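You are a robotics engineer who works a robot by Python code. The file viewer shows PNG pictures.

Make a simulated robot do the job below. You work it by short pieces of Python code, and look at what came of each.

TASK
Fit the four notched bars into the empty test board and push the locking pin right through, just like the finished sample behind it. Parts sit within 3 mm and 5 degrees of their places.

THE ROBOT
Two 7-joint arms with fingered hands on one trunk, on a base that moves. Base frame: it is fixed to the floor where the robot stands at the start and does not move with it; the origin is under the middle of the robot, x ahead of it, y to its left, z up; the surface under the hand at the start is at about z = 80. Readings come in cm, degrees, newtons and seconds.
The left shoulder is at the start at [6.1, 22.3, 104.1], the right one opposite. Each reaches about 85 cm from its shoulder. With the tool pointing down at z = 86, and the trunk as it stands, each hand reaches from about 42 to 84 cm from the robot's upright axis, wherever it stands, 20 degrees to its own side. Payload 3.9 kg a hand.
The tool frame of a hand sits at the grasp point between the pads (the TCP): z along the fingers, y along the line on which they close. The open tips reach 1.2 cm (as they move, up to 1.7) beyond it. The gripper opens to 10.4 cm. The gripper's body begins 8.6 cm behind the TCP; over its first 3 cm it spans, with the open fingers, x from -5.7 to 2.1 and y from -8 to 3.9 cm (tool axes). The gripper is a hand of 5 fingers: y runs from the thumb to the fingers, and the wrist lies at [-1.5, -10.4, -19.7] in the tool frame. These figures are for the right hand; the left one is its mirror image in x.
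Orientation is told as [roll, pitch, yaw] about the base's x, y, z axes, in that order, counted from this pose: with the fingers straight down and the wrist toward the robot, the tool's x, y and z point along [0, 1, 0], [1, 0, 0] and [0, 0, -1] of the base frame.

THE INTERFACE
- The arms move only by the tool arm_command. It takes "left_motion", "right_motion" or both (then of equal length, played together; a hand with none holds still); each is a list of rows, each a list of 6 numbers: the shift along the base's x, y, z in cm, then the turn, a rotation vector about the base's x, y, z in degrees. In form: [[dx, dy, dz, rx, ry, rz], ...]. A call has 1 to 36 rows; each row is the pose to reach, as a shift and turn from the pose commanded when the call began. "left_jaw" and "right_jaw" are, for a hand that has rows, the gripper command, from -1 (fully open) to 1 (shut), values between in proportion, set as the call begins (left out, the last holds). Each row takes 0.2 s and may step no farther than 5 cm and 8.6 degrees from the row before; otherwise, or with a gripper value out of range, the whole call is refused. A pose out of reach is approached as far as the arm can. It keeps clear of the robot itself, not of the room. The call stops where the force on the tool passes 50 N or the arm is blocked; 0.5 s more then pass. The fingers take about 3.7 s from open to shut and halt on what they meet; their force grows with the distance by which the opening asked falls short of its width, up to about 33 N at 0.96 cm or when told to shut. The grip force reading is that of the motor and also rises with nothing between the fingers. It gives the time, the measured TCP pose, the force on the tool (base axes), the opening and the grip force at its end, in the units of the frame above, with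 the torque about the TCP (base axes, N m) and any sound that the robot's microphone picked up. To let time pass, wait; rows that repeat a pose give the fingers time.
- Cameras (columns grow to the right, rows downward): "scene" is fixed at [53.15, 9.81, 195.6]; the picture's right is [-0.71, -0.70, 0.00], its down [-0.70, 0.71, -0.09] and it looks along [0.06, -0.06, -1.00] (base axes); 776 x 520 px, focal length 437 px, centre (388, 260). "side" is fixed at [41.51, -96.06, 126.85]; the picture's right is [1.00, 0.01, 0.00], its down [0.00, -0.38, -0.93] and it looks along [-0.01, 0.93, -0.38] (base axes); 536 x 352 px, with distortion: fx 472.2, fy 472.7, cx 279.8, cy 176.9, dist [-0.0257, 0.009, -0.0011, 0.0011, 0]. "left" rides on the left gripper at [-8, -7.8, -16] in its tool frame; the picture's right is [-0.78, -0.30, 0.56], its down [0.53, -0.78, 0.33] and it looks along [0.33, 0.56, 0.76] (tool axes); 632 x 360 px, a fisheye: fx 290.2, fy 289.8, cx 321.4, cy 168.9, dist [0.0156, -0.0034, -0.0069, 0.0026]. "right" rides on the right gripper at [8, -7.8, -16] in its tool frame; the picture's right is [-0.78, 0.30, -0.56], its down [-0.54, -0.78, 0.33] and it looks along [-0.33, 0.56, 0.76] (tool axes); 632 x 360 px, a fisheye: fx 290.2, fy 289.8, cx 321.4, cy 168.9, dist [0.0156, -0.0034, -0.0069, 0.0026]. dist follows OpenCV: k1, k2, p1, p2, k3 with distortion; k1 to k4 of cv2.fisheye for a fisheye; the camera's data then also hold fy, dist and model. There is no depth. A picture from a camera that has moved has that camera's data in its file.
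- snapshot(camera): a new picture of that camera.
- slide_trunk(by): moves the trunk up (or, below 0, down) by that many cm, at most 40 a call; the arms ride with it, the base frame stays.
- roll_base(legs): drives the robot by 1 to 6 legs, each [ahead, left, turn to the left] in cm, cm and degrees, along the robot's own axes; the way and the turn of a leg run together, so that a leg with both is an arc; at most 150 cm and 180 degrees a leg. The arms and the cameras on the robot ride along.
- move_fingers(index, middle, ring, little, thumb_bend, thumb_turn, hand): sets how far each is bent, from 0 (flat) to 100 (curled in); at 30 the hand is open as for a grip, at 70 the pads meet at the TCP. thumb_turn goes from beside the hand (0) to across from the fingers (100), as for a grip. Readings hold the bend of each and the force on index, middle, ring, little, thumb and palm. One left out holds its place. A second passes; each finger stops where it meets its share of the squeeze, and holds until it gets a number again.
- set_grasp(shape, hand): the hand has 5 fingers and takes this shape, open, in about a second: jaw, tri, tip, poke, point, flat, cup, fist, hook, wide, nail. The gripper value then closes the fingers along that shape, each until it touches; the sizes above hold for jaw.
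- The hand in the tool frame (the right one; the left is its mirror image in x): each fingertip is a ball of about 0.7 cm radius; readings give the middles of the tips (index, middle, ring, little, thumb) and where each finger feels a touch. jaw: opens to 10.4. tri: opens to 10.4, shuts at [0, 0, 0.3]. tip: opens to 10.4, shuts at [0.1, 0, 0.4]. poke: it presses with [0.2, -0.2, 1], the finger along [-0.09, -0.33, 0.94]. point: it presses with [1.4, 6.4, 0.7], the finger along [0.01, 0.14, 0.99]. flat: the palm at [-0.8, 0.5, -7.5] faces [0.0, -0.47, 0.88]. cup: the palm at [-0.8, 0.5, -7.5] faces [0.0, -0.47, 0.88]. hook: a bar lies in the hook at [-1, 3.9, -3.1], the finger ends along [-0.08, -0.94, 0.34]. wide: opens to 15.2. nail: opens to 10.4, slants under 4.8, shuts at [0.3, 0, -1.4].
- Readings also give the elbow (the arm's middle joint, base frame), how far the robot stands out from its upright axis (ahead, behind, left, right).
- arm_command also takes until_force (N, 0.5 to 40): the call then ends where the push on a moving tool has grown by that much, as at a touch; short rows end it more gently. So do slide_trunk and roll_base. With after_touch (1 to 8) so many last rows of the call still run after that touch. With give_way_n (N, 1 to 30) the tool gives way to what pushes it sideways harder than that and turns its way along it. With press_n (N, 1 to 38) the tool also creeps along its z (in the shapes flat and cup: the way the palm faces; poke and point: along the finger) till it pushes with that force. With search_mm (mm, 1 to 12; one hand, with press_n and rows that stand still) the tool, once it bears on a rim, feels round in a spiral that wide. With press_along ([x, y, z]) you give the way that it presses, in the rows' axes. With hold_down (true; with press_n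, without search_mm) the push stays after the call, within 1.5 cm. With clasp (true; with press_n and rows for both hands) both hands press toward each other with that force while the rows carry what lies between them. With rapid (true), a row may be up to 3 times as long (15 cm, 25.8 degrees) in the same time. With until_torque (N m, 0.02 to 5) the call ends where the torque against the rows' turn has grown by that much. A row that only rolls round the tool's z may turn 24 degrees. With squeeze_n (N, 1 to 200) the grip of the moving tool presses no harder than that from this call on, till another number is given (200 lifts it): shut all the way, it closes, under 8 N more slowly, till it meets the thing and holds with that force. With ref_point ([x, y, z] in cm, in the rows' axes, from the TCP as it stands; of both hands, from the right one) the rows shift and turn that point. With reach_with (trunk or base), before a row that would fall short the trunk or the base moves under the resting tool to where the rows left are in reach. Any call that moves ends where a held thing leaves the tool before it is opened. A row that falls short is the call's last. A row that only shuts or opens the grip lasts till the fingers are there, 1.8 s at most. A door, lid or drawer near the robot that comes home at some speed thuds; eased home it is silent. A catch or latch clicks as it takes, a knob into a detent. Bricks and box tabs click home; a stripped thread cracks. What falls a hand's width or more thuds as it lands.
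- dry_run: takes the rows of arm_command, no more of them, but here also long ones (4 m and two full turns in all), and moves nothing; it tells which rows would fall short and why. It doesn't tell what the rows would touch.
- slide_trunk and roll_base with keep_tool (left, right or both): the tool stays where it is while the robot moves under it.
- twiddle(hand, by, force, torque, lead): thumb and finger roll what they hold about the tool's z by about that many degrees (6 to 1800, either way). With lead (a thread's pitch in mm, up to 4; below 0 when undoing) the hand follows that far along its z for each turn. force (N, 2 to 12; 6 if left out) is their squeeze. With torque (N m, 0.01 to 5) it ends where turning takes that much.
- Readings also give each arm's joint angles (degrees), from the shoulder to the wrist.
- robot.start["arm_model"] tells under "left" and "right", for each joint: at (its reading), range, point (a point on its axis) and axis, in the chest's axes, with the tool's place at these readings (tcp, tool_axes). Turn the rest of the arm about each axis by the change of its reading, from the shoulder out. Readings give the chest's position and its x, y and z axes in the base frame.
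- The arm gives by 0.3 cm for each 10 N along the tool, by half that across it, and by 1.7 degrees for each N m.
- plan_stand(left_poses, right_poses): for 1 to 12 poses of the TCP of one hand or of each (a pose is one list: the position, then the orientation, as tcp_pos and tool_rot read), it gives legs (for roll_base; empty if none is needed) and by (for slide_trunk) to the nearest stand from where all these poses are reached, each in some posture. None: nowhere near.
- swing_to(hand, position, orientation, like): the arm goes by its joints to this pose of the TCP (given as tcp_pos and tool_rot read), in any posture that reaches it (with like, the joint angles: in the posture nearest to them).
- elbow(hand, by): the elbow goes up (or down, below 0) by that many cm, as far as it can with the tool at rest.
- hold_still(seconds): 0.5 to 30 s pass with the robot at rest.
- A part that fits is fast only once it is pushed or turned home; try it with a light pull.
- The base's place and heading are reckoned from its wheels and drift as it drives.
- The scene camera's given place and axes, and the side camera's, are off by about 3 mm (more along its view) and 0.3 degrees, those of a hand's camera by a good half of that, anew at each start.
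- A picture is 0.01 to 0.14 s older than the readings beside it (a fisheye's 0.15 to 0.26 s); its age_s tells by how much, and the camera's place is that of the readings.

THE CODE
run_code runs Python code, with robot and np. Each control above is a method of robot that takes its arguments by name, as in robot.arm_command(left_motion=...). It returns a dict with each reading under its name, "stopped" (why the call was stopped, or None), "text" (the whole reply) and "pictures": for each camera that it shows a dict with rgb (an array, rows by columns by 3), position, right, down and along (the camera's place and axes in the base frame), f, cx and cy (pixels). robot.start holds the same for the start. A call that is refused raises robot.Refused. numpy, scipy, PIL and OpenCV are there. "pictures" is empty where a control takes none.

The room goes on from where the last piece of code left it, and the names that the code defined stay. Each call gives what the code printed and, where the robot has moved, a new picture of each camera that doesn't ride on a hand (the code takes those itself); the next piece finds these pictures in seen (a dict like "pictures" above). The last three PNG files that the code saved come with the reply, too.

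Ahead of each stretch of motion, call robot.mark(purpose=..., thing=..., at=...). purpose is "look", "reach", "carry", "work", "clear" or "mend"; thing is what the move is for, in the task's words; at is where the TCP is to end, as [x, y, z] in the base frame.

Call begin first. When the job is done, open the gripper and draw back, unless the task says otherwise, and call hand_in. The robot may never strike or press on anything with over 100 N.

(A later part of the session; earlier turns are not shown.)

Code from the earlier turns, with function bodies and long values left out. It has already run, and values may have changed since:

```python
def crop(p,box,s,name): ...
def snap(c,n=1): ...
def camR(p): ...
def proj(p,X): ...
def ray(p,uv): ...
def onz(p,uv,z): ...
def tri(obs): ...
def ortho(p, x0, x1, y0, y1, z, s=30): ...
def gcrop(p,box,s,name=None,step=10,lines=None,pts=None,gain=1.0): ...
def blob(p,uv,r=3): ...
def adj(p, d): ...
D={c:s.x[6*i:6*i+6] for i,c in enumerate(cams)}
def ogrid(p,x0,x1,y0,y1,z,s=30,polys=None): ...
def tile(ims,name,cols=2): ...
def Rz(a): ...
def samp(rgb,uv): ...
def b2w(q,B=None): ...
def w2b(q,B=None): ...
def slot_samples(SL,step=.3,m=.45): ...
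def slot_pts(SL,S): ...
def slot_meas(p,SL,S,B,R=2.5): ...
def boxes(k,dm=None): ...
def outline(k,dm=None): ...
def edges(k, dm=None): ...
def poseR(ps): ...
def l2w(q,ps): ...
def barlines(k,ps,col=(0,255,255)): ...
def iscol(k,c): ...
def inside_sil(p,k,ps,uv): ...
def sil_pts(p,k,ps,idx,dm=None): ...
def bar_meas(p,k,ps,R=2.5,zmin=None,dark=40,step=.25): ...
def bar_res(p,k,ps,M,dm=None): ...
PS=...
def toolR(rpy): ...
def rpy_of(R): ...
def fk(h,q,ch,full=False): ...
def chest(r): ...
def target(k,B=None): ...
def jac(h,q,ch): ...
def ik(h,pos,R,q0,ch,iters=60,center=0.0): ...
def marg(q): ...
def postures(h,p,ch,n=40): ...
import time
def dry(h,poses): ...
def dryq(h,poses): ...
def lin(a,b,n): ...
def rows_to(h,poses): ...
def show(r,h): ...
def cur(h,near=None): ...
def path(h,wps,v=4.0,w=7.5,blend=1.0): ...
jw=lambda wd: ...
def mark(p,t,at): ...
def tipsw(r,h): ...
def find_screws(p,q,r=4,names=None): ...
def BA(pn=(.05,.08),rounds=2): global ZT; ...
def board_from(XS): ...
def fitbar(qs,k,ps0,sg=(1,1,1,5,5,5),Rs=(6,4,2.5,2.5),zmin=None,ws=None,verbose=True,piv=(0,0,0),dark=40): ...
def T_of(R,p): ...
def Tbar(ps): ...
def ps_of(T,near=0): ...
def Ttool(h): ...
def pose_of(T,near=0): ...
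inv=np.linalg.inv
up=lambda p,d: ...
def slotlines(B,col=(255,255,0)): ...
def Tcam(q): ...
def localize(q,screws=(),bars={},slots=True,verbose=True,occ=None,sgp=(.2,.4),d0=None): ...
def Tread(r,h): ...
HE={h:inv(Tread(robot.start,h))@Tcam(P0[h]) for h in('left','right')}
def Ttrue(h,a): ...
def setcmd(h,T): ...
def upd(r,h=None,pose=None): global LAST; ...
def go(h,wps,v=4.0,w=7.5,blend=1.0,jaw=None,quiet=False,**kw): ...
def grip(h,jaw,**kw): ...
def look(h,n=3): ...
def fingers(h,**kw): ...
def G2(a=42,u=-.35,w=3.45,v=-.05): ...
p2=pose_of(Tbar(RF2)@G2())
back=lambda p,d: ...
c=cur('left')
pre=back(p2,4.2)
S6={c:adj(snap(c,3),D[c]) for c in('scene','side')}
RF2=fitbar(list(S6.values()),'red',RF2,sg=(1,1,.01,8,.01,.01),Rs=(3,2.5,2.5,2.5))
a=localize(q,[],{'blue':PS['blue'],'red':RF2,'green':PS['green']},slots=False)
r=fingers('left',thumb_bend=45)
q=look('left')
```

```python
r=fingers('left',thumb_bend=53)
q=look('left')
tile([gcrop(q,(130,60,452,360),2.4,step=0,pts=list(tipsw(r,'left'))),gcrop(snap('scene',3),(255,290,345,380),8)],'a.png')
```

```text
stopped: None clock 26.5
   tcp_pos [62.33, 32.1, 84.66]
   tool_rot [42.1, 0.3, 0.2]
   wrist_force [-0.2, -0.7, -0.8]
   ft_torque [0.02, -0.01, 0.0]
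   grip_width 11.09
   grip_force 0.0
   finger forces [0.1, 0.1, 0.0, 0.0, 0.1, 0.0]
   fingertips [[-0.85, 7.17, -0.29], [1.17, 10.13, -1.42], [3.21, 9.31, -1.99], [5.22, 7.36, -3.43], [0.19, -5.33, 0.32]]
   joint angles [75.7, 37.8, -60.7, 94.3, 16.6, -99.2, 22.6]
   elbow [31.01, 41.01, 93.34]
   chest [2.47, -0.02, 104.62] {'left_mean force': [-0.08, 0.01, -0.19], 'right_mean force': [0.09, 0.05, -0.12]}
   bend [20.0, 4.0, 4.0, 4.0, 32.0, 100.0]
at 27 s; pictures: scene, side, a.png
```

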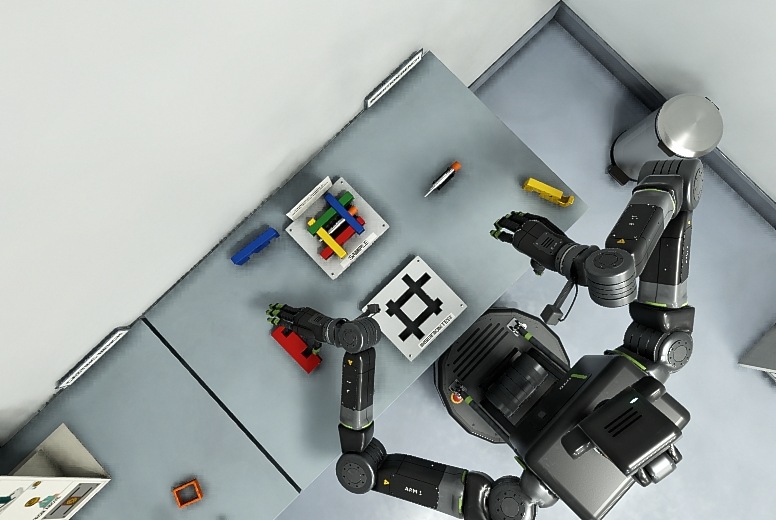

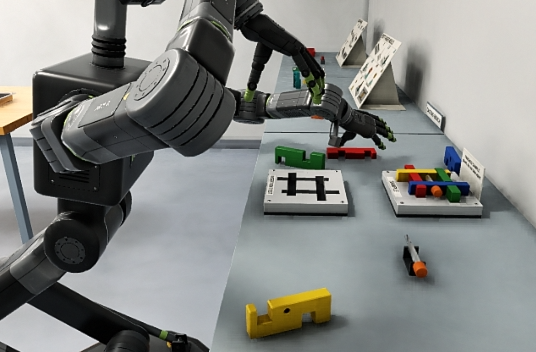

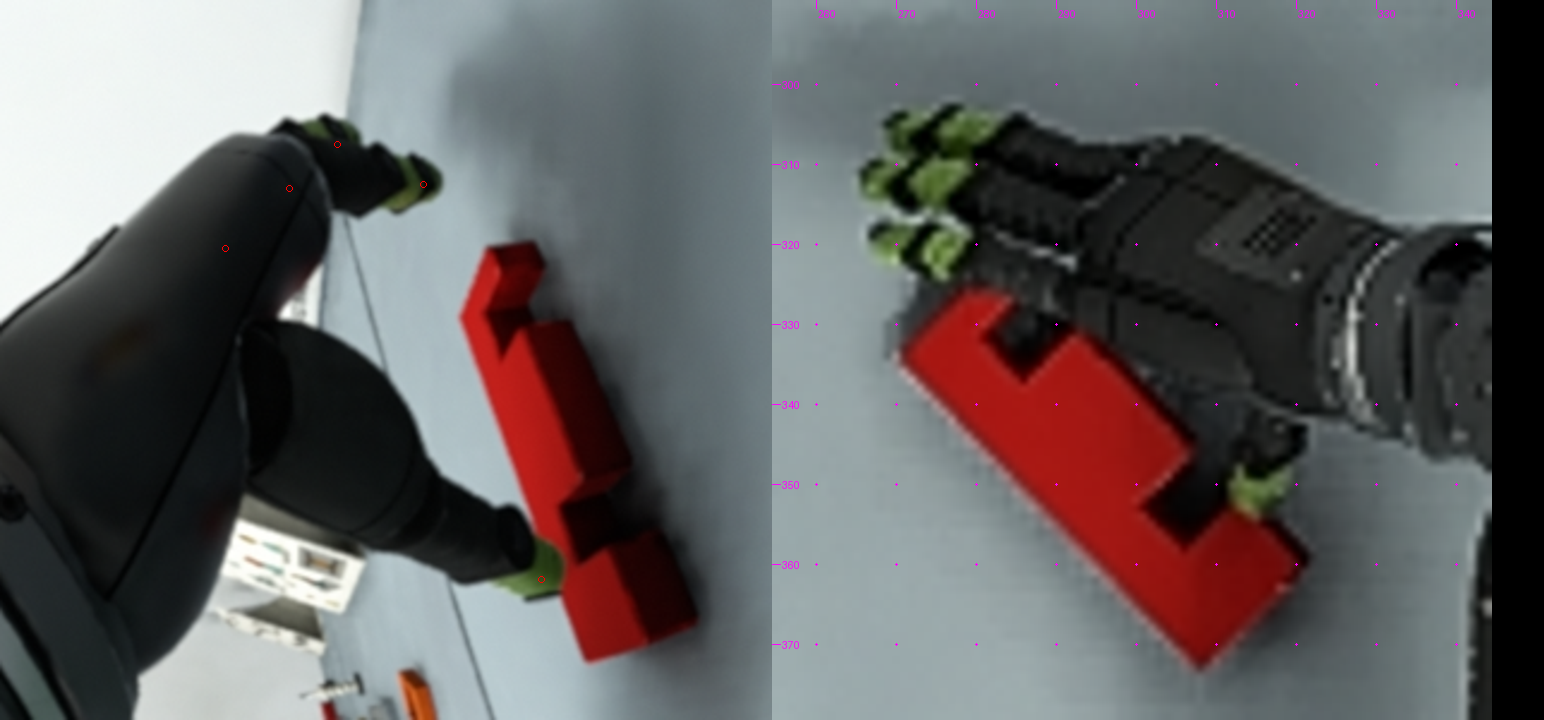

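```python
r=fingers('left',thumb_bend=45)
for i in range(5):
    if r['left_bend'][4]>=44: break
    r=upd(robot.hold_still(seconds=1.0)); print(r['clock'],r['left_bend'],r['left_fingertips'])
```

```text
stopped: None clock 27.6
   tcp_pos [62.34, 32.1, 84.66]
   tool_rot [42.1, 0.3, 0.2]
   wrist_force [0.0, 0.5, 0.1]
   ft_torque [0.04, -0.03, -0.02]
   grip_width 11.52
   grip_force 0.0
   finger forces [0.0, 0.0, 0.1, 0.1, 0.1, 0.0]
   fingertips [[-0.85, 7.17, -0.29], [1.17, 10.13, -1.42], [3.21, 9.31, -1.99], [5.22, 7.36, -3.43], [0.49, -5.87, 0.19]]
   joint angles [75.7, 37.8, -60.7, 94.3, 16.6, -99.2, 22.6]
   elbow [31.01, 41.01, 93.34]
   chest [2.47, -0.02, 104.62] {'left_mean force': [-0.24, 0.06, 0.05], 'right_mean force': [-0.04, 0.1, -0.15]}
   bend [20.0, 4.0, 4.0, 4.0, 32.0, 100.0]
28.6 [20.0, 4.0, 4.0, 4.0, 32.0, 100.0] [[-0.81, 7.17, -0.42], [1.17, 10.13, -1.42], [3.21, 9.31, -1.99], [5.22, 7.36, -3.43], [0.49, -5.87, 0.19]]
29.6 [19.0, 4.0, 4.0, 4.0, 31.0, 100.0] [[-0.81, 7.17, -0.42], [1.17, 10.13, -1.42], [3.21, 9.31, -1.99], [5.22, 7.36, -3.43], [0.44, -6.02, 0.1]]
30.6 [19.0, 4.0, 4.0, 4.0, 29.0, 100.0] [[-0.77, 7.23, -0.38], [1.17, 10.13, -1.42], [3.21, 9.31, -1.99], [5.22, 7.36, -3.43], [0.47, -5.95, 0.04]]
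31.6 [19.0, 4.0, 4.0, 4.0, 32.0, 100.0] [[-0.77, 7.23, -0.38], [1.17, 10.13, -1.42], [3.21, 9.31, -1.99], [5.22, 7.36, -3.43], [0.44, -5.71, 0.16]]
32.6 [19.0, 4.0, 4.0, 4.0, 32.0, 100.0] [[-0.77, 7.23, -0.38], [1.17, 10.13, -1.42], [3.21, 9.31, -1.99], [5.22, 7.36, -3.43], [0.49, -5.82, 0.12]]
at 33 s; pictures: scene, side
```

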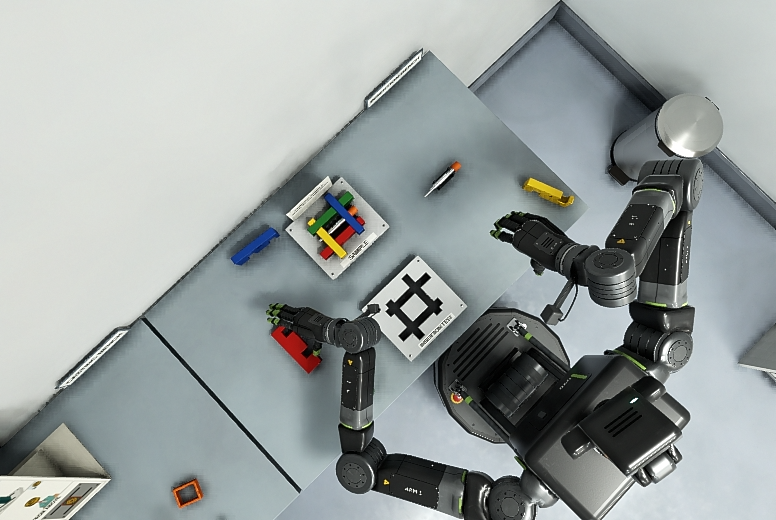

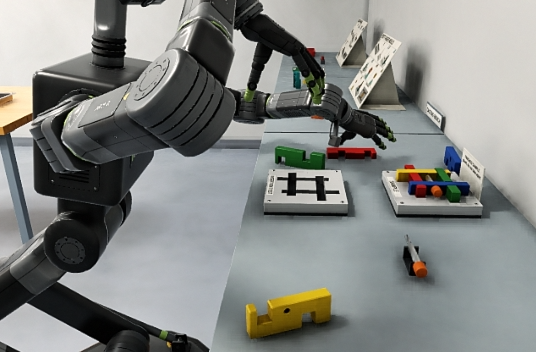

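```python
r=upd(robot.set_grasp(shape='tip',hand='left')); print(r['clock'],r['left_bend'],r['left_fingertips'])
r=grip('left',jw(6.3)); print(r['left_bend'])
tile([gcrop(look('left'),(130,60,452,360),2.4,step=0,pts=list(tipsw(r,'left'))),gcrop(snap('scene',3),(255,290,345,380),8)],'a.png')
```

```text
33.5 [31.0, 91.0, 91.0, 92.0, 35.0, 98.0] [[-0.14, 5.88, 0.25], [0.99, -0.33, -4.48], [2.56, -0.73, -4.93], [3.74, -0.82, -5.62], [0.05, -5.94, 0.21]]
stopped: None clock 35.0
   tcp_pos [62.33, 32.1, 84.66]
   tool_rot [42.1, 0.3, 0.2]
   wrist_force [0.0, -0.4, 0.3]
   ft_torque [-0.01, 0.01, 0.02]
   grip_width 6.42
   grip_force 0.0
   finger forces [0.0, 0.0, 0.0, 0.0, 0.1, 0.0]
   fingertips [[-0.16, 3.91, 0.37], [0.9, -0.39, -4.68], [2.46, -0.79, -5.5], [3.67, -0.83, -6.21], [0.0, -4.03, 0.29]]
   joint angles [75.7, 37.8, -60.7, 94.3, 16.6, -99.2, 22.6]
   elbow [31.01, 41.01, 93.34]
   chest [2.47, -0.02, 104.62] {'left_mean force': [0.03, 0.05, -0.06], 'right_mean force': [0.12, 0.01, -0.04], "left joints allow a turn about the tool's z of": [120.0, -120.0]}
[45.0, 93.0, 95.0, 96.0, 45.0, 100.0]
at 35 s; pictures: scene, side, a.png
```

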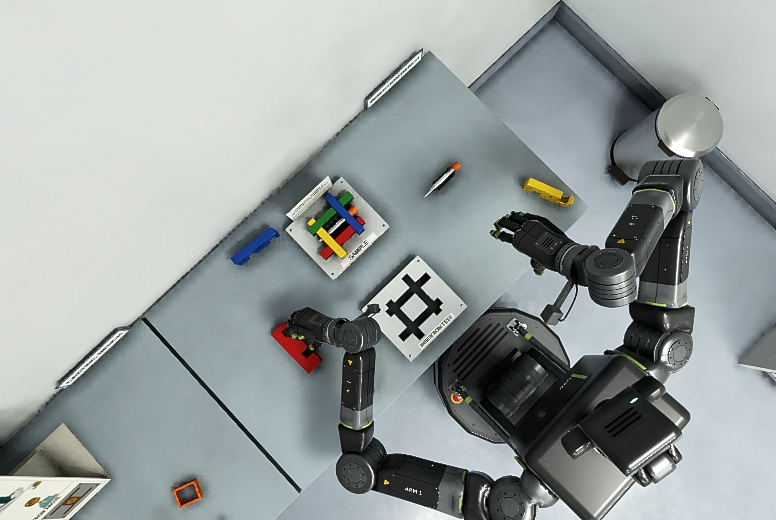

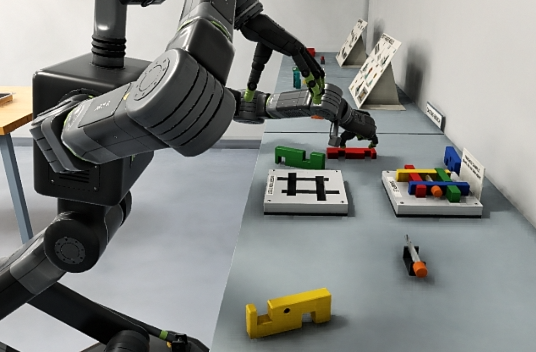

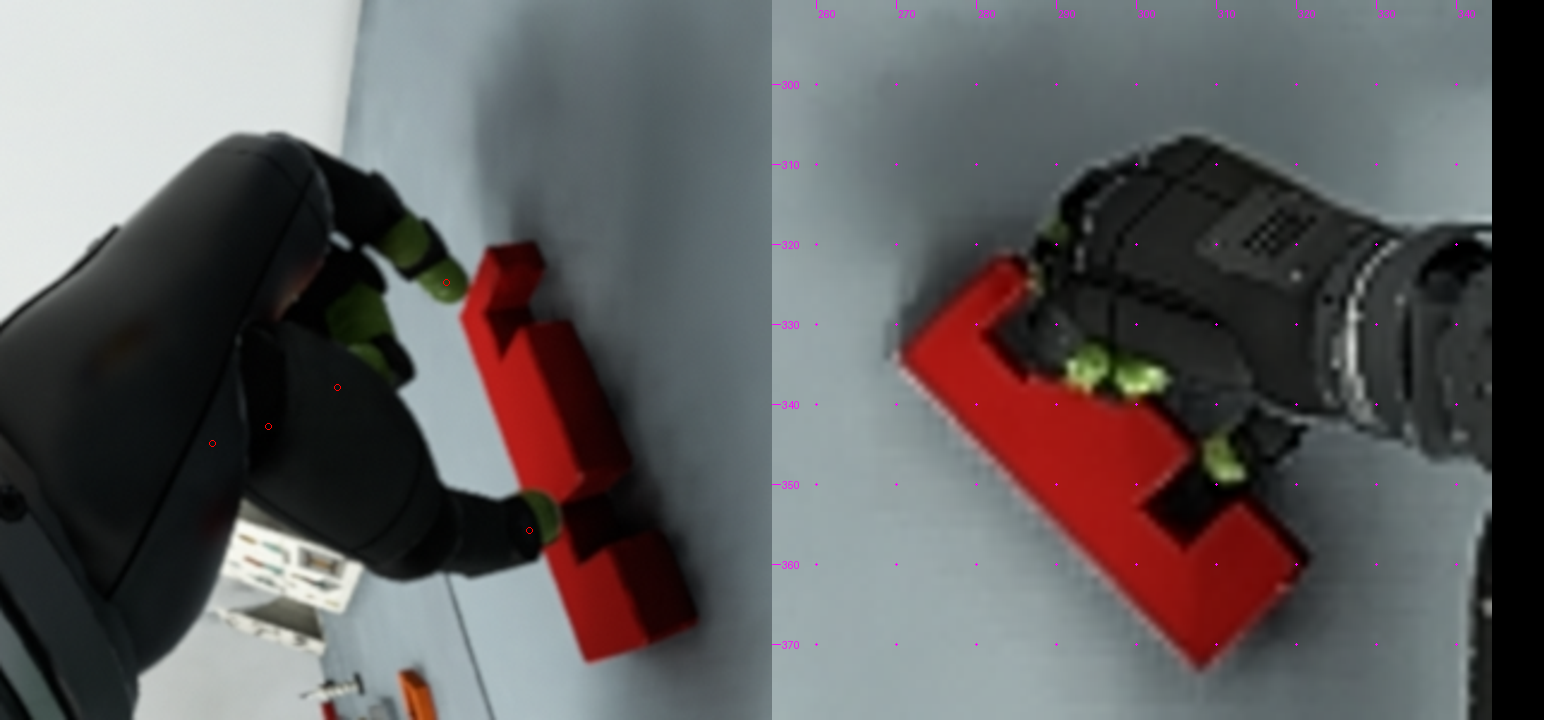

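```python
r=fingers('left',index=21)
time.sleep(1.5)
tile([gcrop(look('left'),(130,60,452,360),2.4,step=0,pts=list(tipsw(r,'left'))),gcrop(snap('scene',3),(255,290,345,380),8)],'a.png')
```

```text
stopped: None clock 36.3
   tcp_pos [62.34, 32.1, 84.66]
   tool_rot [42.1, 0.3, 0.2]
   wrist_force [-0.4, 0.2, -0.7]
   ft_torque [0.05, 0.0, 0.01]
   grip_width 8.8
   grip_force 0.0
   finger forces [0.0, 0.0, 0.0, 0.0, 0.0, 0.0]
   fingertips [[-0.71, 6.22, 0.04], [0.9, -0.39, -4.68], [2.46, -0.79, -5.5], [3.69, -0.78, -6.04], [0.03, -3.92, 0.29]]
   joint angles [75.7, 37.8, -60.7, 94.3, 16.6, -99.2, 22.6]
   elbow [31.01, 41.01, 93.34]
   chest [2.47, -0.02, 104.62] {'left_mean force': [0.18, -0.09, 0.02], 'right_mean force': [-0.09, -0.03, -0.12]}
   bend [26.0, 93.0, 95.0, 96.0, 44.0, 99.0]
at 36 s; pictures: scene, side, a.png
```

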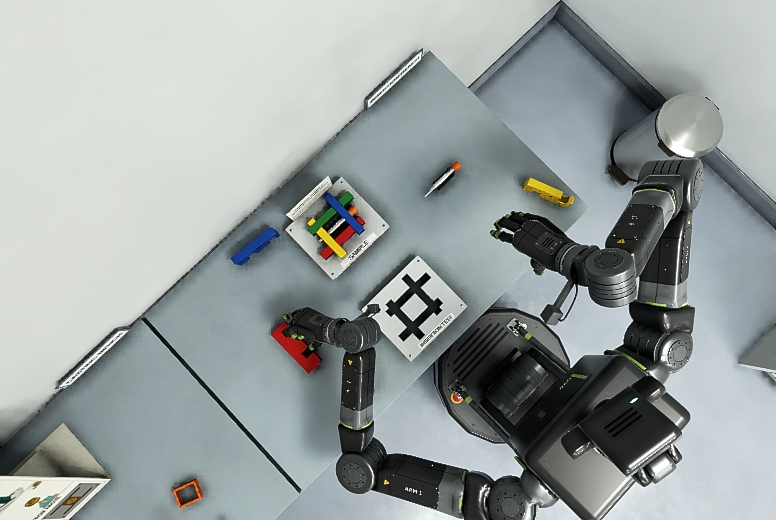

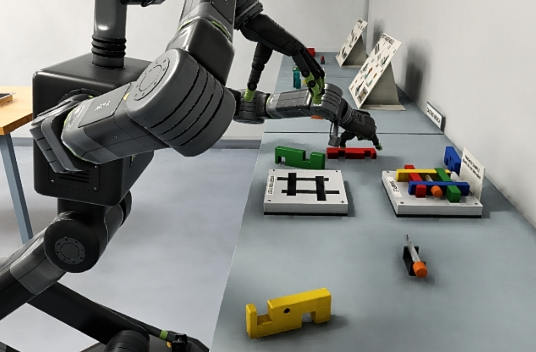

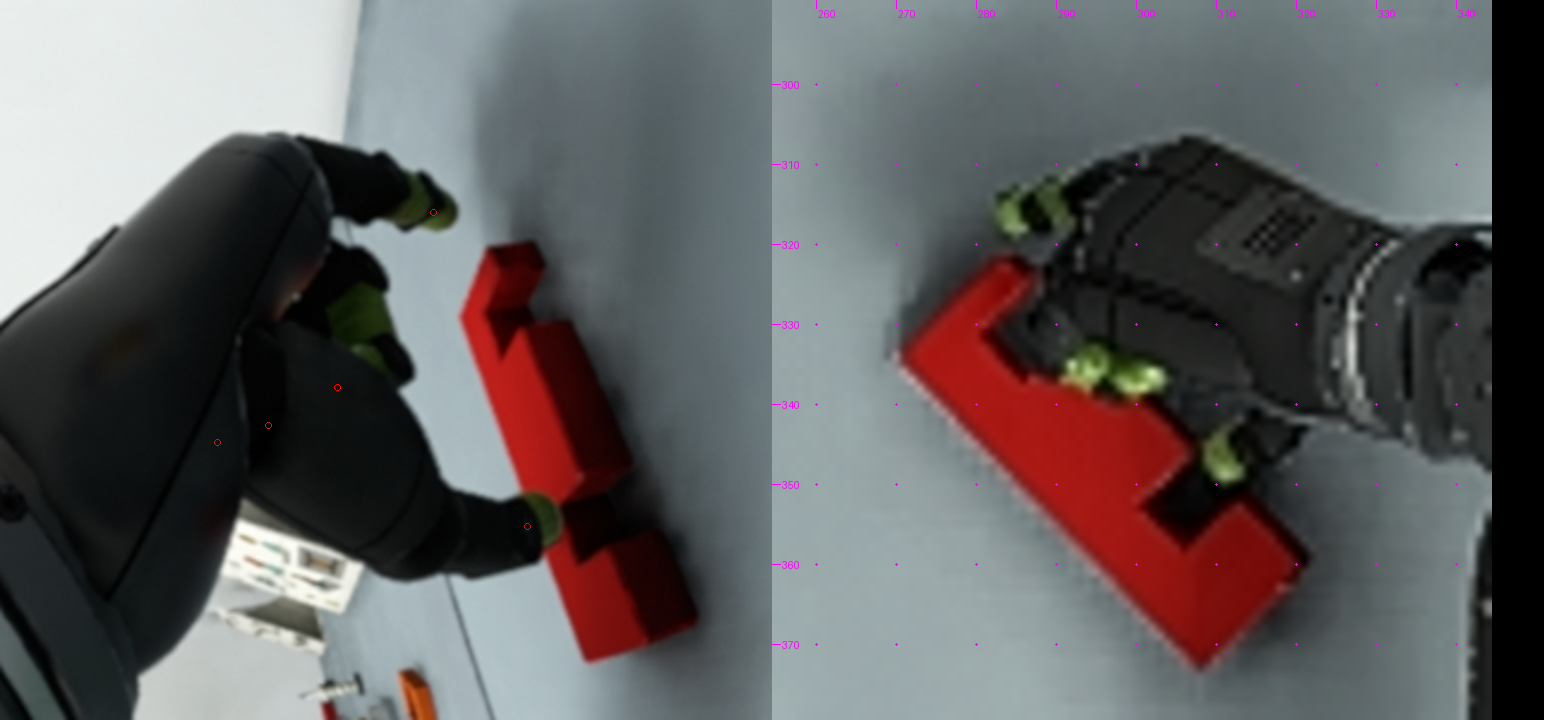

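```python
def G2(a=42,th=(.03,-3.95,.29),ix=(-.71,6.2,.04),at=(3.7,-.03,3.5)):
    z=np.array([0,np.cos(np.radians(a)),-np.sin(np.radians(a))]); y=np.array([-1,0,0.]); R=np.array([np.cross(y,z),y,z]).T
    d=np.subtract(ix,th); d/=np.linalg.norm(d); zz=np.array([0,0,1.])-d*d[2]; zz/=np.linalg.norm(zz); F=np.array([np.cross(d,zz),d,zz]).T
    R=R@F.T; return T_of(R,np.array(at)-R@th)
q=look('left'); RF2=np.array([62.2,37.98,81.12,-180.8,-90,0])
a=localize(q,[],{'blue':PS['blue'],'red':RF2,'green':PS['green']},slots=False); setcmd('left',Ttrue('left',a)); print(cur('left'))
T2=Tbar(RF2)@G2(); p2=pose_of(T2); print(p2,'camera',(T2@HE['left'])[:3,3])
r=go('left',[back(p2,2.4),p2],v=1.2,w=3,until_force=3)
q=look('left'); a=localize(q,[],{'blue':PS['blue'],'green':PS['green']},slots=False); Tt=Ttrue('left',a); print(pose_of(Tt))
ps=fitbar([a],'red',RF2,sg=(.3,.3,.1,3,3,3),piv=(.7,0,2.3))
tipsin=lambda r,h,T:(np.c_[r[h+'_fingertips'],np.ones(5)]@T.T)[:,:3]
print(tipsin(r,'left',inv(Tbar(ps))@Tt))
tile([gcrop(a,(130,60,472,360),2.4,step=0,lines=barlines('red',ps),gain=1.4),gcrop(snap('scene',3),(255,290,345,380),8)],'a.png')
```

```text
loc [-0.04  0.06 -0.26  0.06 -0.17  0.06] slots 0 None {}
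[62.43 32.01 84.77 42.31  0.21 -0.01]
[62.4  34.54 81.47 41.99 -1.75  3.24] camera [55.24 17.51 87.93]
aim [62.4  34.54 81.47 41.99 -1.75  3.24] 6 rows
stopped: None clock 38.5
   tcp_pos [62.39, 34.76, 81.17]
   tool_rot [41.7, -1.8, 3.3]
   wrist_force [0.2, -0.2, 1.8]
   ft_torque [-0.01, 0.04, 0.0]
   grip_width 9.63
   grip_force 1.1
   finger forces [0.4, 0.0, 0.1, 0.1, 0.7, 0.0]
   fingertips [[-0.65, 7.13, -0.35], [0.9, -0.39, -4.68], [2.46, -0.79, -5.5], [3.69, -0.78, -6.04], [0.03, -3.92, 0.29]]
   joint angles [71.4, 39.9, -60.8, 92.9, 13.2, -95.2, 26.9]
   elbow [29.66, 41.94, 92.17]
   chest [2.46, -0.01, 104.62] {'left_touch': [[-0.71, 6.05, -1.29], None, None, None, [-0.37, -4.5, 1.15]], "left joints allow a turn about the tool's z of": [120.0, -120.0]}
loc [ 0.01 -0.06 -0.04  0.17  0.    0.03] slots 0 None {}
[62.58 34.62 81.13 41.88 -1.77  3.06]
red [  62.39   38.08   80.75 -181.27  -90.13   -0.1 ] n [69] rms [0.25] sd [0.02 0.09 0.03 0.35 0.53 0.13]
[[-7.43 -0.44  3.63]
 [ 0.07 -4.46  5.93]
 [ 0.57 -6.1   5.35]
 [ 0.64 -7.32  4.79]
 [ 3.65 -0.06  3.53]]
at 38 s; pictures: scene, side, a.png
```

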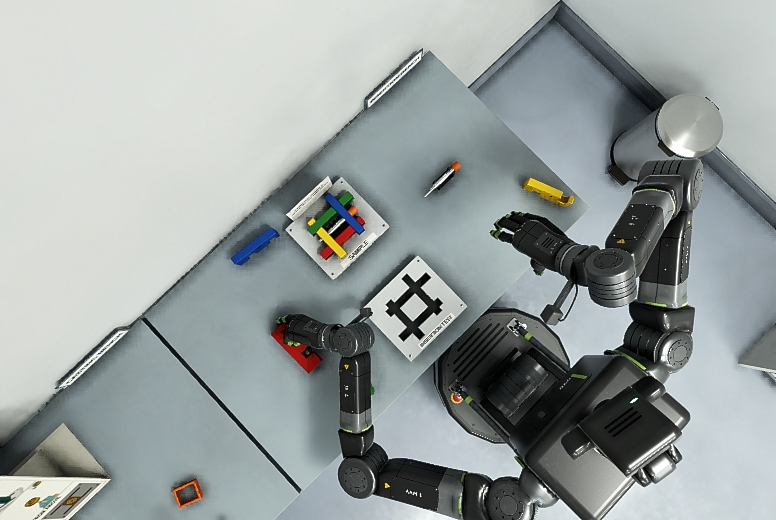

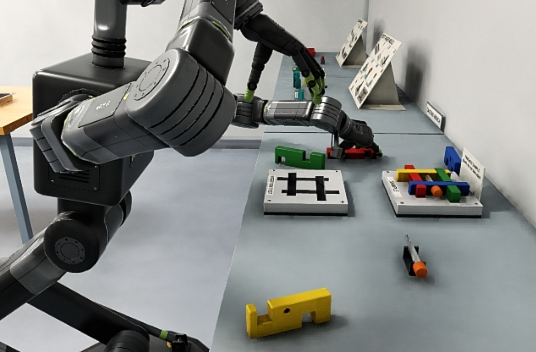

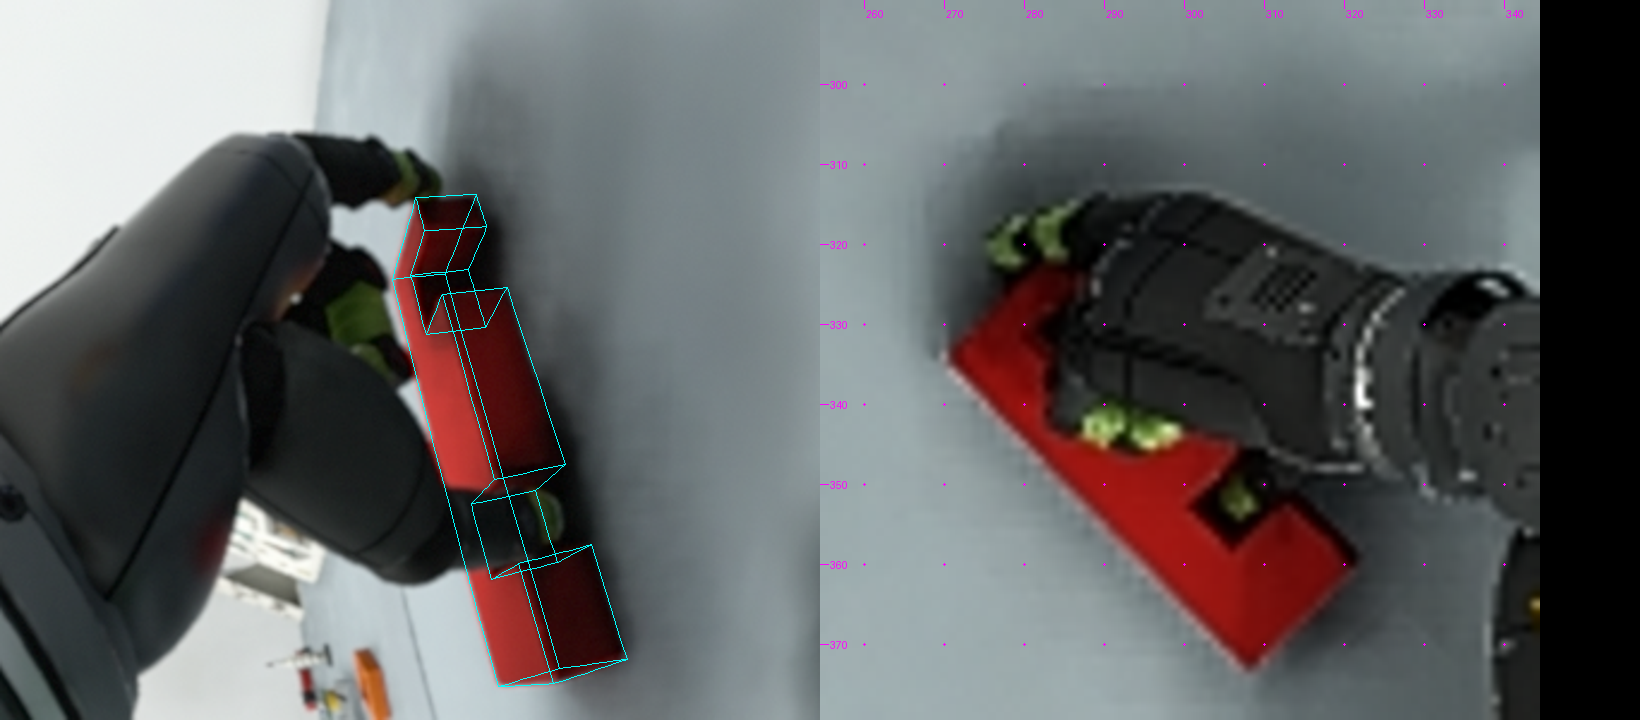

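```python
r=fingers('left',index=32)
q=look('left'); Tt=Ttrue('left',q)
ps=fitbar([q],'red',ps,sg=(.3,.3,.3,3,3,3),piv=(.7,0,2.3),dark=25)
def touchin(r,h,T): return [None if t is None else (T@np.r_[t,1])[:3] for t in r.get(h+'_touch',[])]
print(tipsin(r,'left',inv(Tbar(ps))@Tt),touchin(r,'left',inv(Tbar(ps))@Tt))
tile([gcrop(q,(230,90,420,360),4,step=0,lines=barlines('red',ps),gain=1.6),gcrop(snap('scene',3),(255,290,345,380),8,gain=1.4)],'a.png')
```

```text
stopped: None clock 39.7
   tcp_pos [62.37, 34.74, 81.15]
   tool_rot [41.7, -1.8, 3.3]
   wrist_force [0.0, -1.0, 1.3]
   ft_torque [-0.02, 0.02, -0.01]
   grip_width 8.89
   grip_force 1.0
   finger forces [0.3, 0.1, 0.0, 0.0, 1.4, 0.1]
   fingertips [[-0.7, 6.32, 0.08], [0.9, -0.39, -4.68], [2.46, -0.79, -5.5], [3.69, -0.78, -6.04], [-0.06, -4.1, 0.25]]
   joint angles [71.4, 39.9, -60.8, 92.9, 13.2, -95.2, 26.9]
   elbow [29.66, 41.94, 92.17]
   chest [2.47, -0.01, 104.62] {'left_mean force': [0.52, 0.02, 0.65], 'left_touch': [[-0.44, 5.66, 0.09], None, None, None, [-0.21, -4.23, 0.92]], 'right_mean force': [0.08, -0.04, 0.19]}
   bend [27.0, 93.0, 95.0, 96.0, 48.0, 99.0]
red [  61.38   38.51   80.88 -174.36  -89.4    -0.48] n [54] rms [0.2] sd [0.02 0.16 0.04 0.65 0.69 0.24]
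[[-7.01  0.09  4.63]
 [-0.06 -4.25  6.37]
 [ 0.38 -5.89  5.76]
 [ 0.39 -7.12  5.22]
 [ 3.38  0.16  3.6 ]] [array([-6.35, -0.06,  4.4 ]), None, None, None, array([3.47, 0.76, 3.25])]
at 40 s; pictures: scene, side, a.png
```

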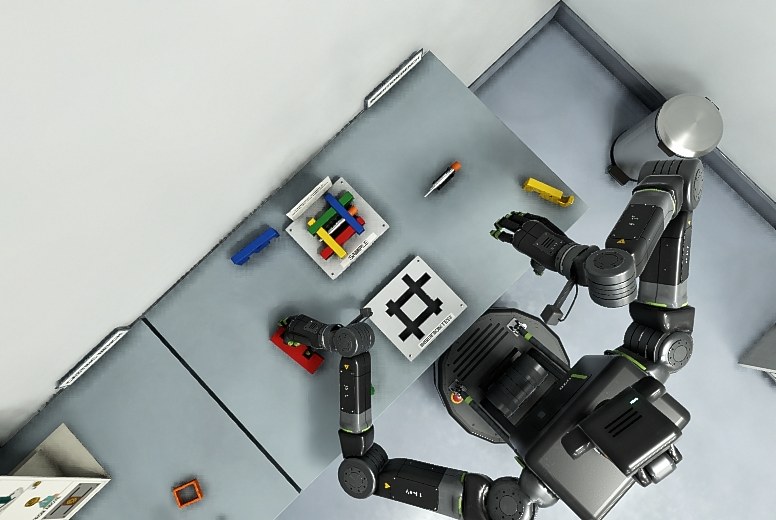

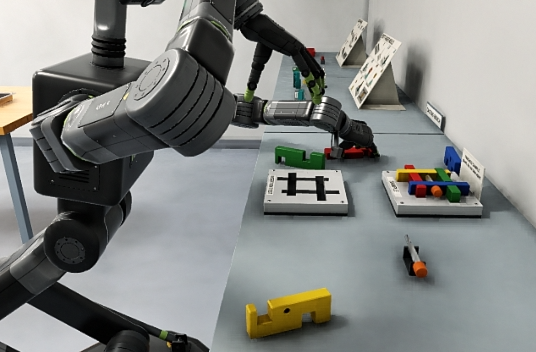

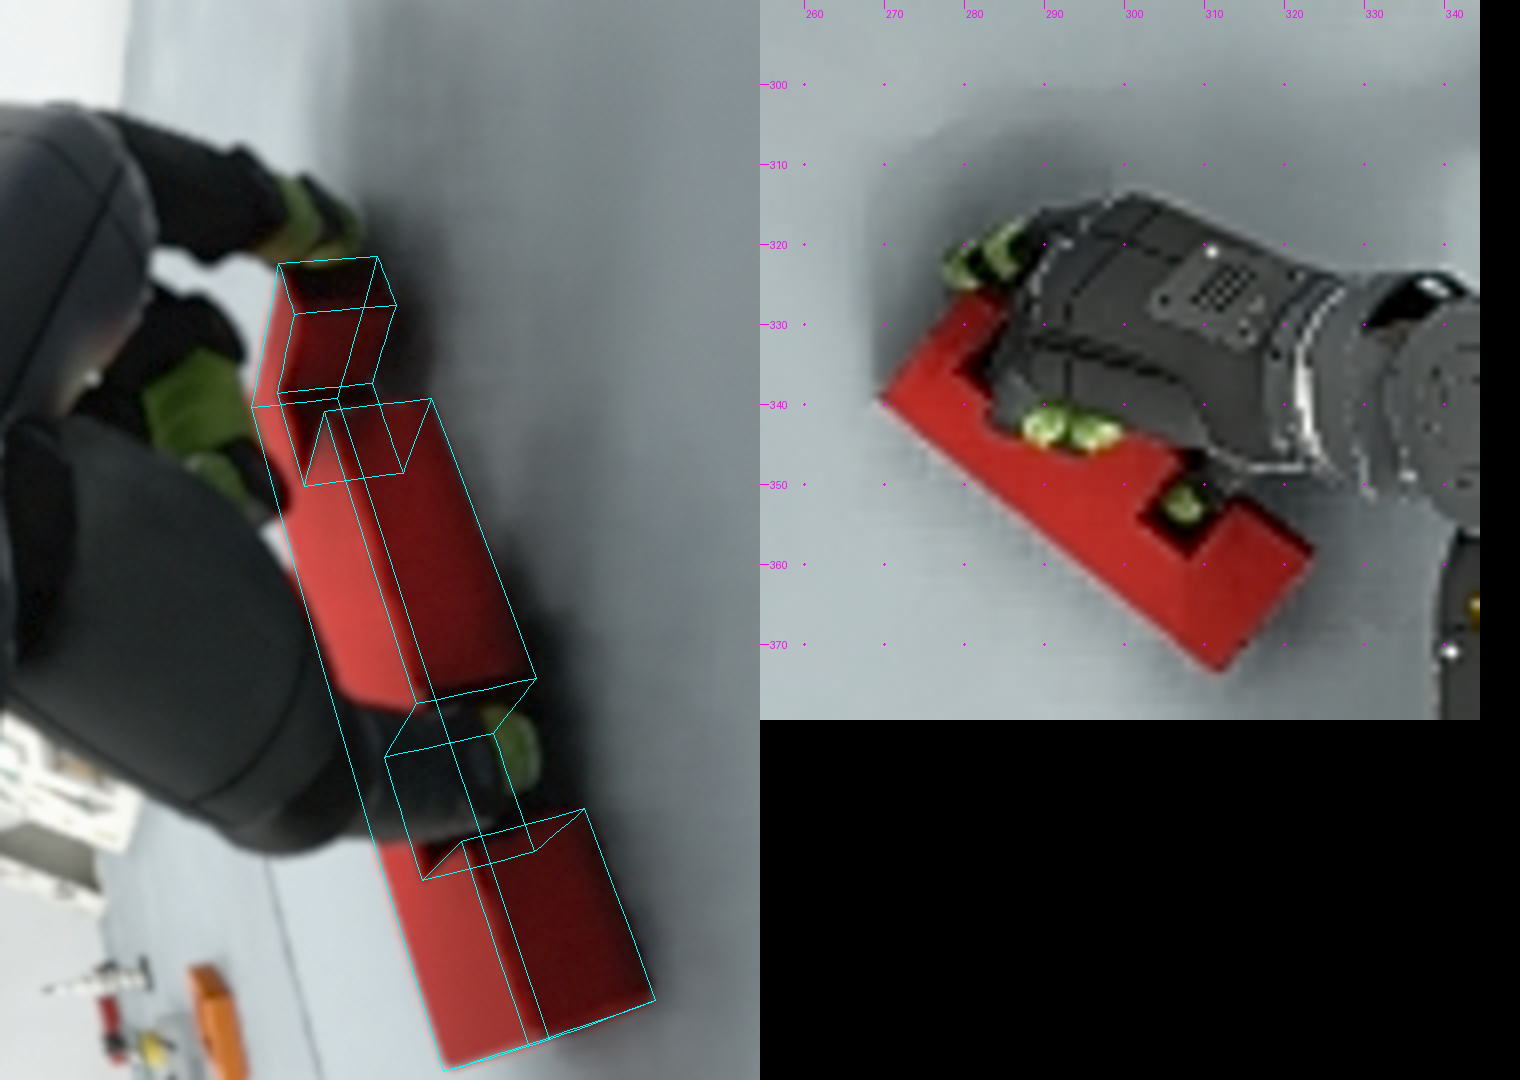

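```python
S6={c:adj(snap(c,3),D[c]) for c in('scene','side')}
RF3=fitbar(list(S6.values()),'red',np.array([61.4,38.4,81.12,-174.4,-90,0]),sg=(1,1,.01,8,.01,.01),Rs=(3,2.5,2.5,2.5))
a=localize(q,[],{'red':RF3},slots=False,sgp=(.3,.3)); Tt=Ttrue('left',a); setcmd('left',Tt); print(cur('left'))
print(tipsin(r,'left',inv(Tbar(RF3))@Tt)[[0,4]])
r=fingers('left',index=22)
T2=Tbar(RF3)@G2(th=(-.03,-4.05,.27),ix=(-.68,6.1,.15),at=(3.4,-.05,3.5)); p2=pose_of(T2); print(p2,'camera',(T2@HE['left'])[:3,3])
r=go('left',[p2],v=1.2,w=4,until_force=4)
S6={c:adj(snap(c,3),D[c]) for c in('scene','side')}
RF3=fitbar(list(S6.values()),'red',RF3,sg=(1,1,.01,8,.01,.01),Rs=(3,2.5,2.5,2.5))
q=look('left'); a=localize(q,[],{'red':RF3},slots=False,sgp=(.3,.3)); Tt=Ttrue('left',a); print(pose_of(Tt))
print(tipsin(r,'left',inv(Tbar(RF3))@Tt)[[0,4]],r['left_bend'])
tile([gcrop(a,(230,90,420,360),4,step=0,lines=barlines('red',RF3),gain=1.6),gcrop(S6['scene'],(255,290,345,380),8,gain=1.4)],'a.png')
```

```text
red [  61.37   38.38   81.12 -173.71  -90.     -0.  ] n [100, 21] rms [0.31 0.37] sd [0.03 0.02 0.01 0.25 0.01 0.01]
loc [-0.13 -0.1  -0.14 -0.05 -0.23 -0.27] slots 0 None {}
[62.5  34.59 81.35 41.96 -2.    3.33]
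[[-7.01  0.08  4.69]
 [ 3.37  0.14  3.56]]
stopped: None clock 40.8
   tcp_pos [62.37, 34.74, 81.14]
   tool_rot [41.7, -1.8, 3.3]
   wrist_force [-0.4, -0.8, -0.8]
   ft_torque [0.02, -0.01, -0.01]
   grip_width 9.48
   grip_force 0.4
   finger forces [0.1, 0.0, 0.2, 0.1, 0.1, 0.0]
   fingertips [[-0.82, 6.96, -0.13], [0.9, -0.39, -4.68], [2.46, -0.79, -5.5], [3.69, -0.78, -6.04], [0.15, -4.06, 0.25]]
   joint angles [71.4, 39.9, -60.8, 92.9, 13.2, -95.2, 26.9]
   elbow [29.66, 41.94, 92.17]
   chest [2.46, -0.01, 104.62] {'left_mean force': [-0.58, -0.26, 0.02], 'right_mean force': [-0.26, 0.13, 0.02]}
   bend [23.0, 93.0, 95.0, 96.0, 54.0, 99.0]
[62.38 35.04 81.53 41.97 -1.95  9.47] camera [57.09 17.33 87.97]
aim [62.38 35.04 81.53 41.97 -1.95  9.47] 4 rows
stopped: None clock 42.0
   tcp_pos [62.09, 35.11, 81.54]
   tool_rot [41.7, -1.6, 9.5]
   wrist_force [-0.3, -0.9, 0.5]
   ft_torque [0.0, 0.02, -0.01]
   grip_width 9.47
   grip_force 0.4
   finger forces [0.1, 0.1, 0.1, 0.0, 0.0, 0.0]
   fingertips [[-0.82, 6.96, -0.13], [0.9, -0.39, -4.68], [2.46, -0.79, -5.5], [3.69, -0.78, -6.04], [-0.02, -4.01, 0.28]]
   joint angles [73.2, 38.1, -61.8, 89.7, 13.1, -99.4, 30.1]
   elbow [30.7, 41.12, 92.62]
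   chest [2.47, -0.02, 104.63] {"left joints allow a turn about the tool's z of": [110.0, -100.0]}
red [  61.4    38.39   81.12 -173.75  -90.     -0.  ] n [96, 44] rms [0.34 0.31] sd [0.02 0.02 0.01 0.24 0.01 0.01]
loc [-0.16  0.08 -0.21 -0.04 -0.07 -0.06] slots 0 None {}
[62.19 35.07 81.66 41.63 -1.72  9.52]
[[-7.43 -0.31  3.69]
 [ 3.57 -0.2   3.44]] [23.0, 93.0, 95.0, 96.0, 55.0, 99.0]
at 42 s; pictures: scene, side, a.png
```

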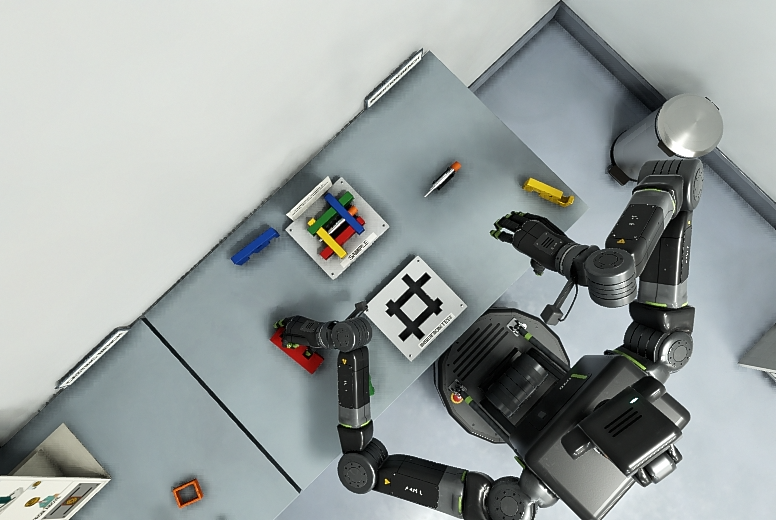

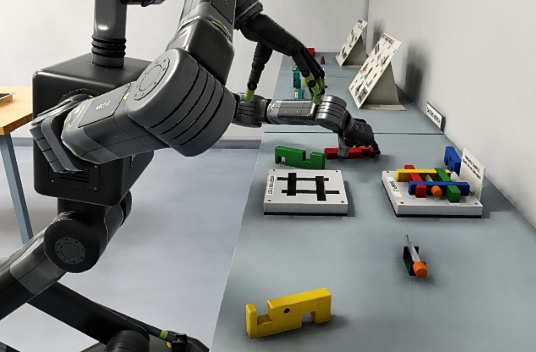

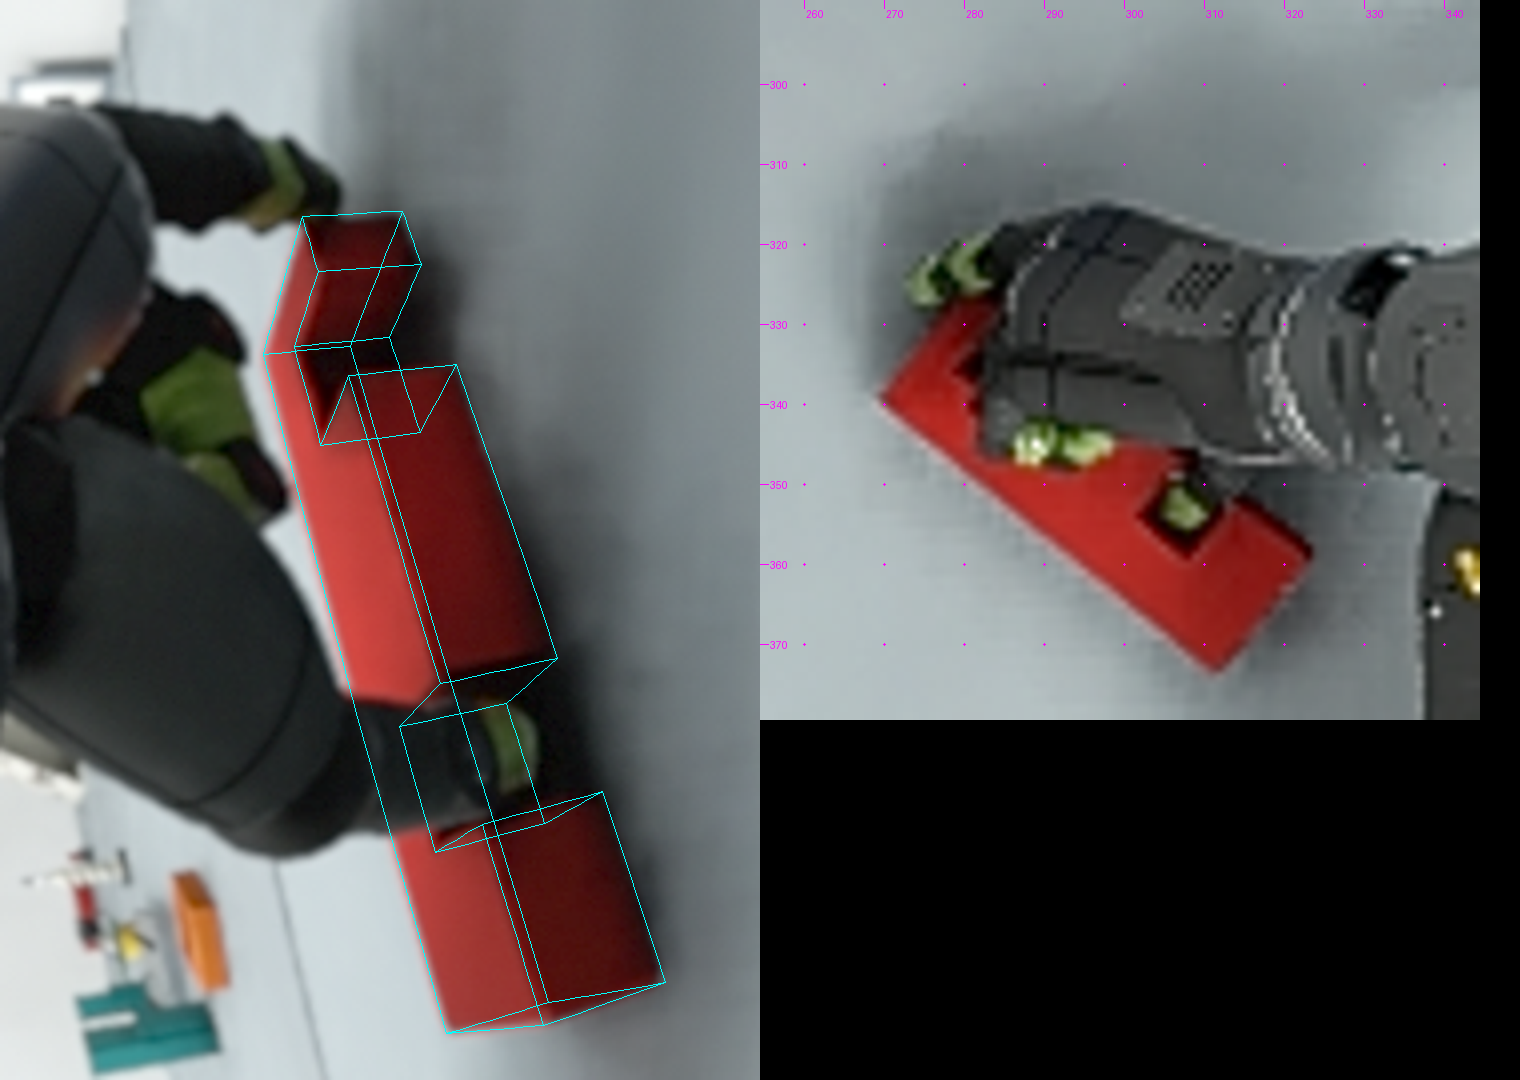

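```python
c=cur('left')
r=go('left',[c+[.28,.05,-.1,0,0,0]],quiet=True)
r=fingers('left',index=34)
if r['left_finger forces'][0]<3:
    r=upd(robot.hold_still(seconds=.6)); show(r,'left'); print(r['left_bend'])
S6={c:adj(snap(c,3),D[c]) for c in('scene','side')}
RF4=fitbar(list(S6.values()),'red',RF3,sg=(1,1,.01,8,.01,.01),Rs=(3,2.5,2.5,2.5))
q=look('left'); a=localize(q,[],{'red':RF4},slots=False,sgp=(.3,.3)); Tt=Ttrue('left',a); print(pose_of(Tt))
ps=fitbar([a],'red',RF4,sg=(.3,.3,.3,3,3,3),piv=(.7,0,2.3),dark=25)
print(tipsin(r,'left',inv(Tbar(ps))@Tt)[[0,4]],touchin(r,'left',inv(Tbar(ps))@Tt))
tile([gcrop(a,(230,90,420,360),4,step=0,lines=barlines('red',ps),gain=1.6),gcrop(S6['scene'],(255,290,345,380),8,gain=1.4)],'a.png')
```

```text
stopped: None clock 43.8
   tcp_pos [62.33, 35.19, 81.26]
   tool_rot [41.7, -1.7, 9.5]
   wrist_force [-0.3, 0.9, 0.9]
   ft_torque [-0.02, -0.08, -0.01]
   grip_width 9.0
   grip_force 2.7
   finger forces [2.8, 0.0, 0.0, 0.0, 2.9, 0.0]
   fingertips [[-0.52, 6.18, 0.09], [0.9, -0.39, -4.68], [2.46, -0.79, -5.5], [3.69, -0.78, -6.04], [0.02, -4.25, 0.24]]
   joint angles [73.2, 37.8, -61.8, 88.8, 12.9, -98.8, 30.0]
   elbow [30.48, 41.19, 92.72]
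   chest [2.46, -0.02, 104.63] {'left_mean force': [0.37, -0.16, 0.35], 'left_touch': [[-0.51, 5.34, -0.99], None, None, None, [-0.02, -3.63, 0.31]], 'right_mean force': [0.28, -0.19, 0.1]}
   bend [28.0, 93.0, 95.0, 96.0, 48.0, 99.0]
stopped: None clock 44.4
   tcp_pos [62.32, 35.2, 81.24]
   tool_rot [41.7, -1.7, 9.5]
   wrist_force [-0.2, -0.5, 0.9]
   ft_torque [0.03, -0.04, -0.03]
   grip_width 9.0
   grip_force 2.8
   finger forces [2.6, 0.0, 0.1, 0.0, 2.8, 0.0]
   fingertips [[-0.52, 6.18, 0.09], [0.9, -0.39, -4.68], [2.46, -0.79, -5.5], [3.69, -0.78, -6.04], [0.02, -4.25, 0.24]]
   joint angles [73.2, 37.8, -61.8, 88.8, 12.9, -98.7, 30.0]
   elbow [30.48, 41.19, 92.72]
   chest [2.45, -0.02, 104.63] {'left_mean force': [-0.25, 0.35, 1.06], 'left_touch': [[-0.47, 5.32, -0.99], None, None, None, [0.01, -3.74, 0.28]], 'right_mean force': [-0.09, 0.1, 0.02]}
[28.0, 93.0, 95.0, 96.0, 48.0, 99.0]
red [  60.99   38.42   81.12 -171.92  -90.     -0.  ] n [95, 40] rms [0.33 0.38] sd [0.03 0.02 0.01 0.25 0.01 0.01]
loc [-0.21  0.06 -0.13 -0.03 -0.12 -0.09] slots 0 None {}
[62.49 35.22 81.48 41.76 -1.86  9.46]
red [  61.     38.41   81.12 -172.09  -90.29   -0.  ] n [52] rms [0.23] sd [0.05 0.24 0.07 1.4  0.8  0.4 ]
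[[-7.23 -0.17  3.53]
 [ 3.21 -0.07  3.31]] [array([-6.36, -0.98,  4.23]), None, None, None, array([ 2.7 , -0.05,  3.28])]
at 44 s; pictures: scene, side, a.png
```

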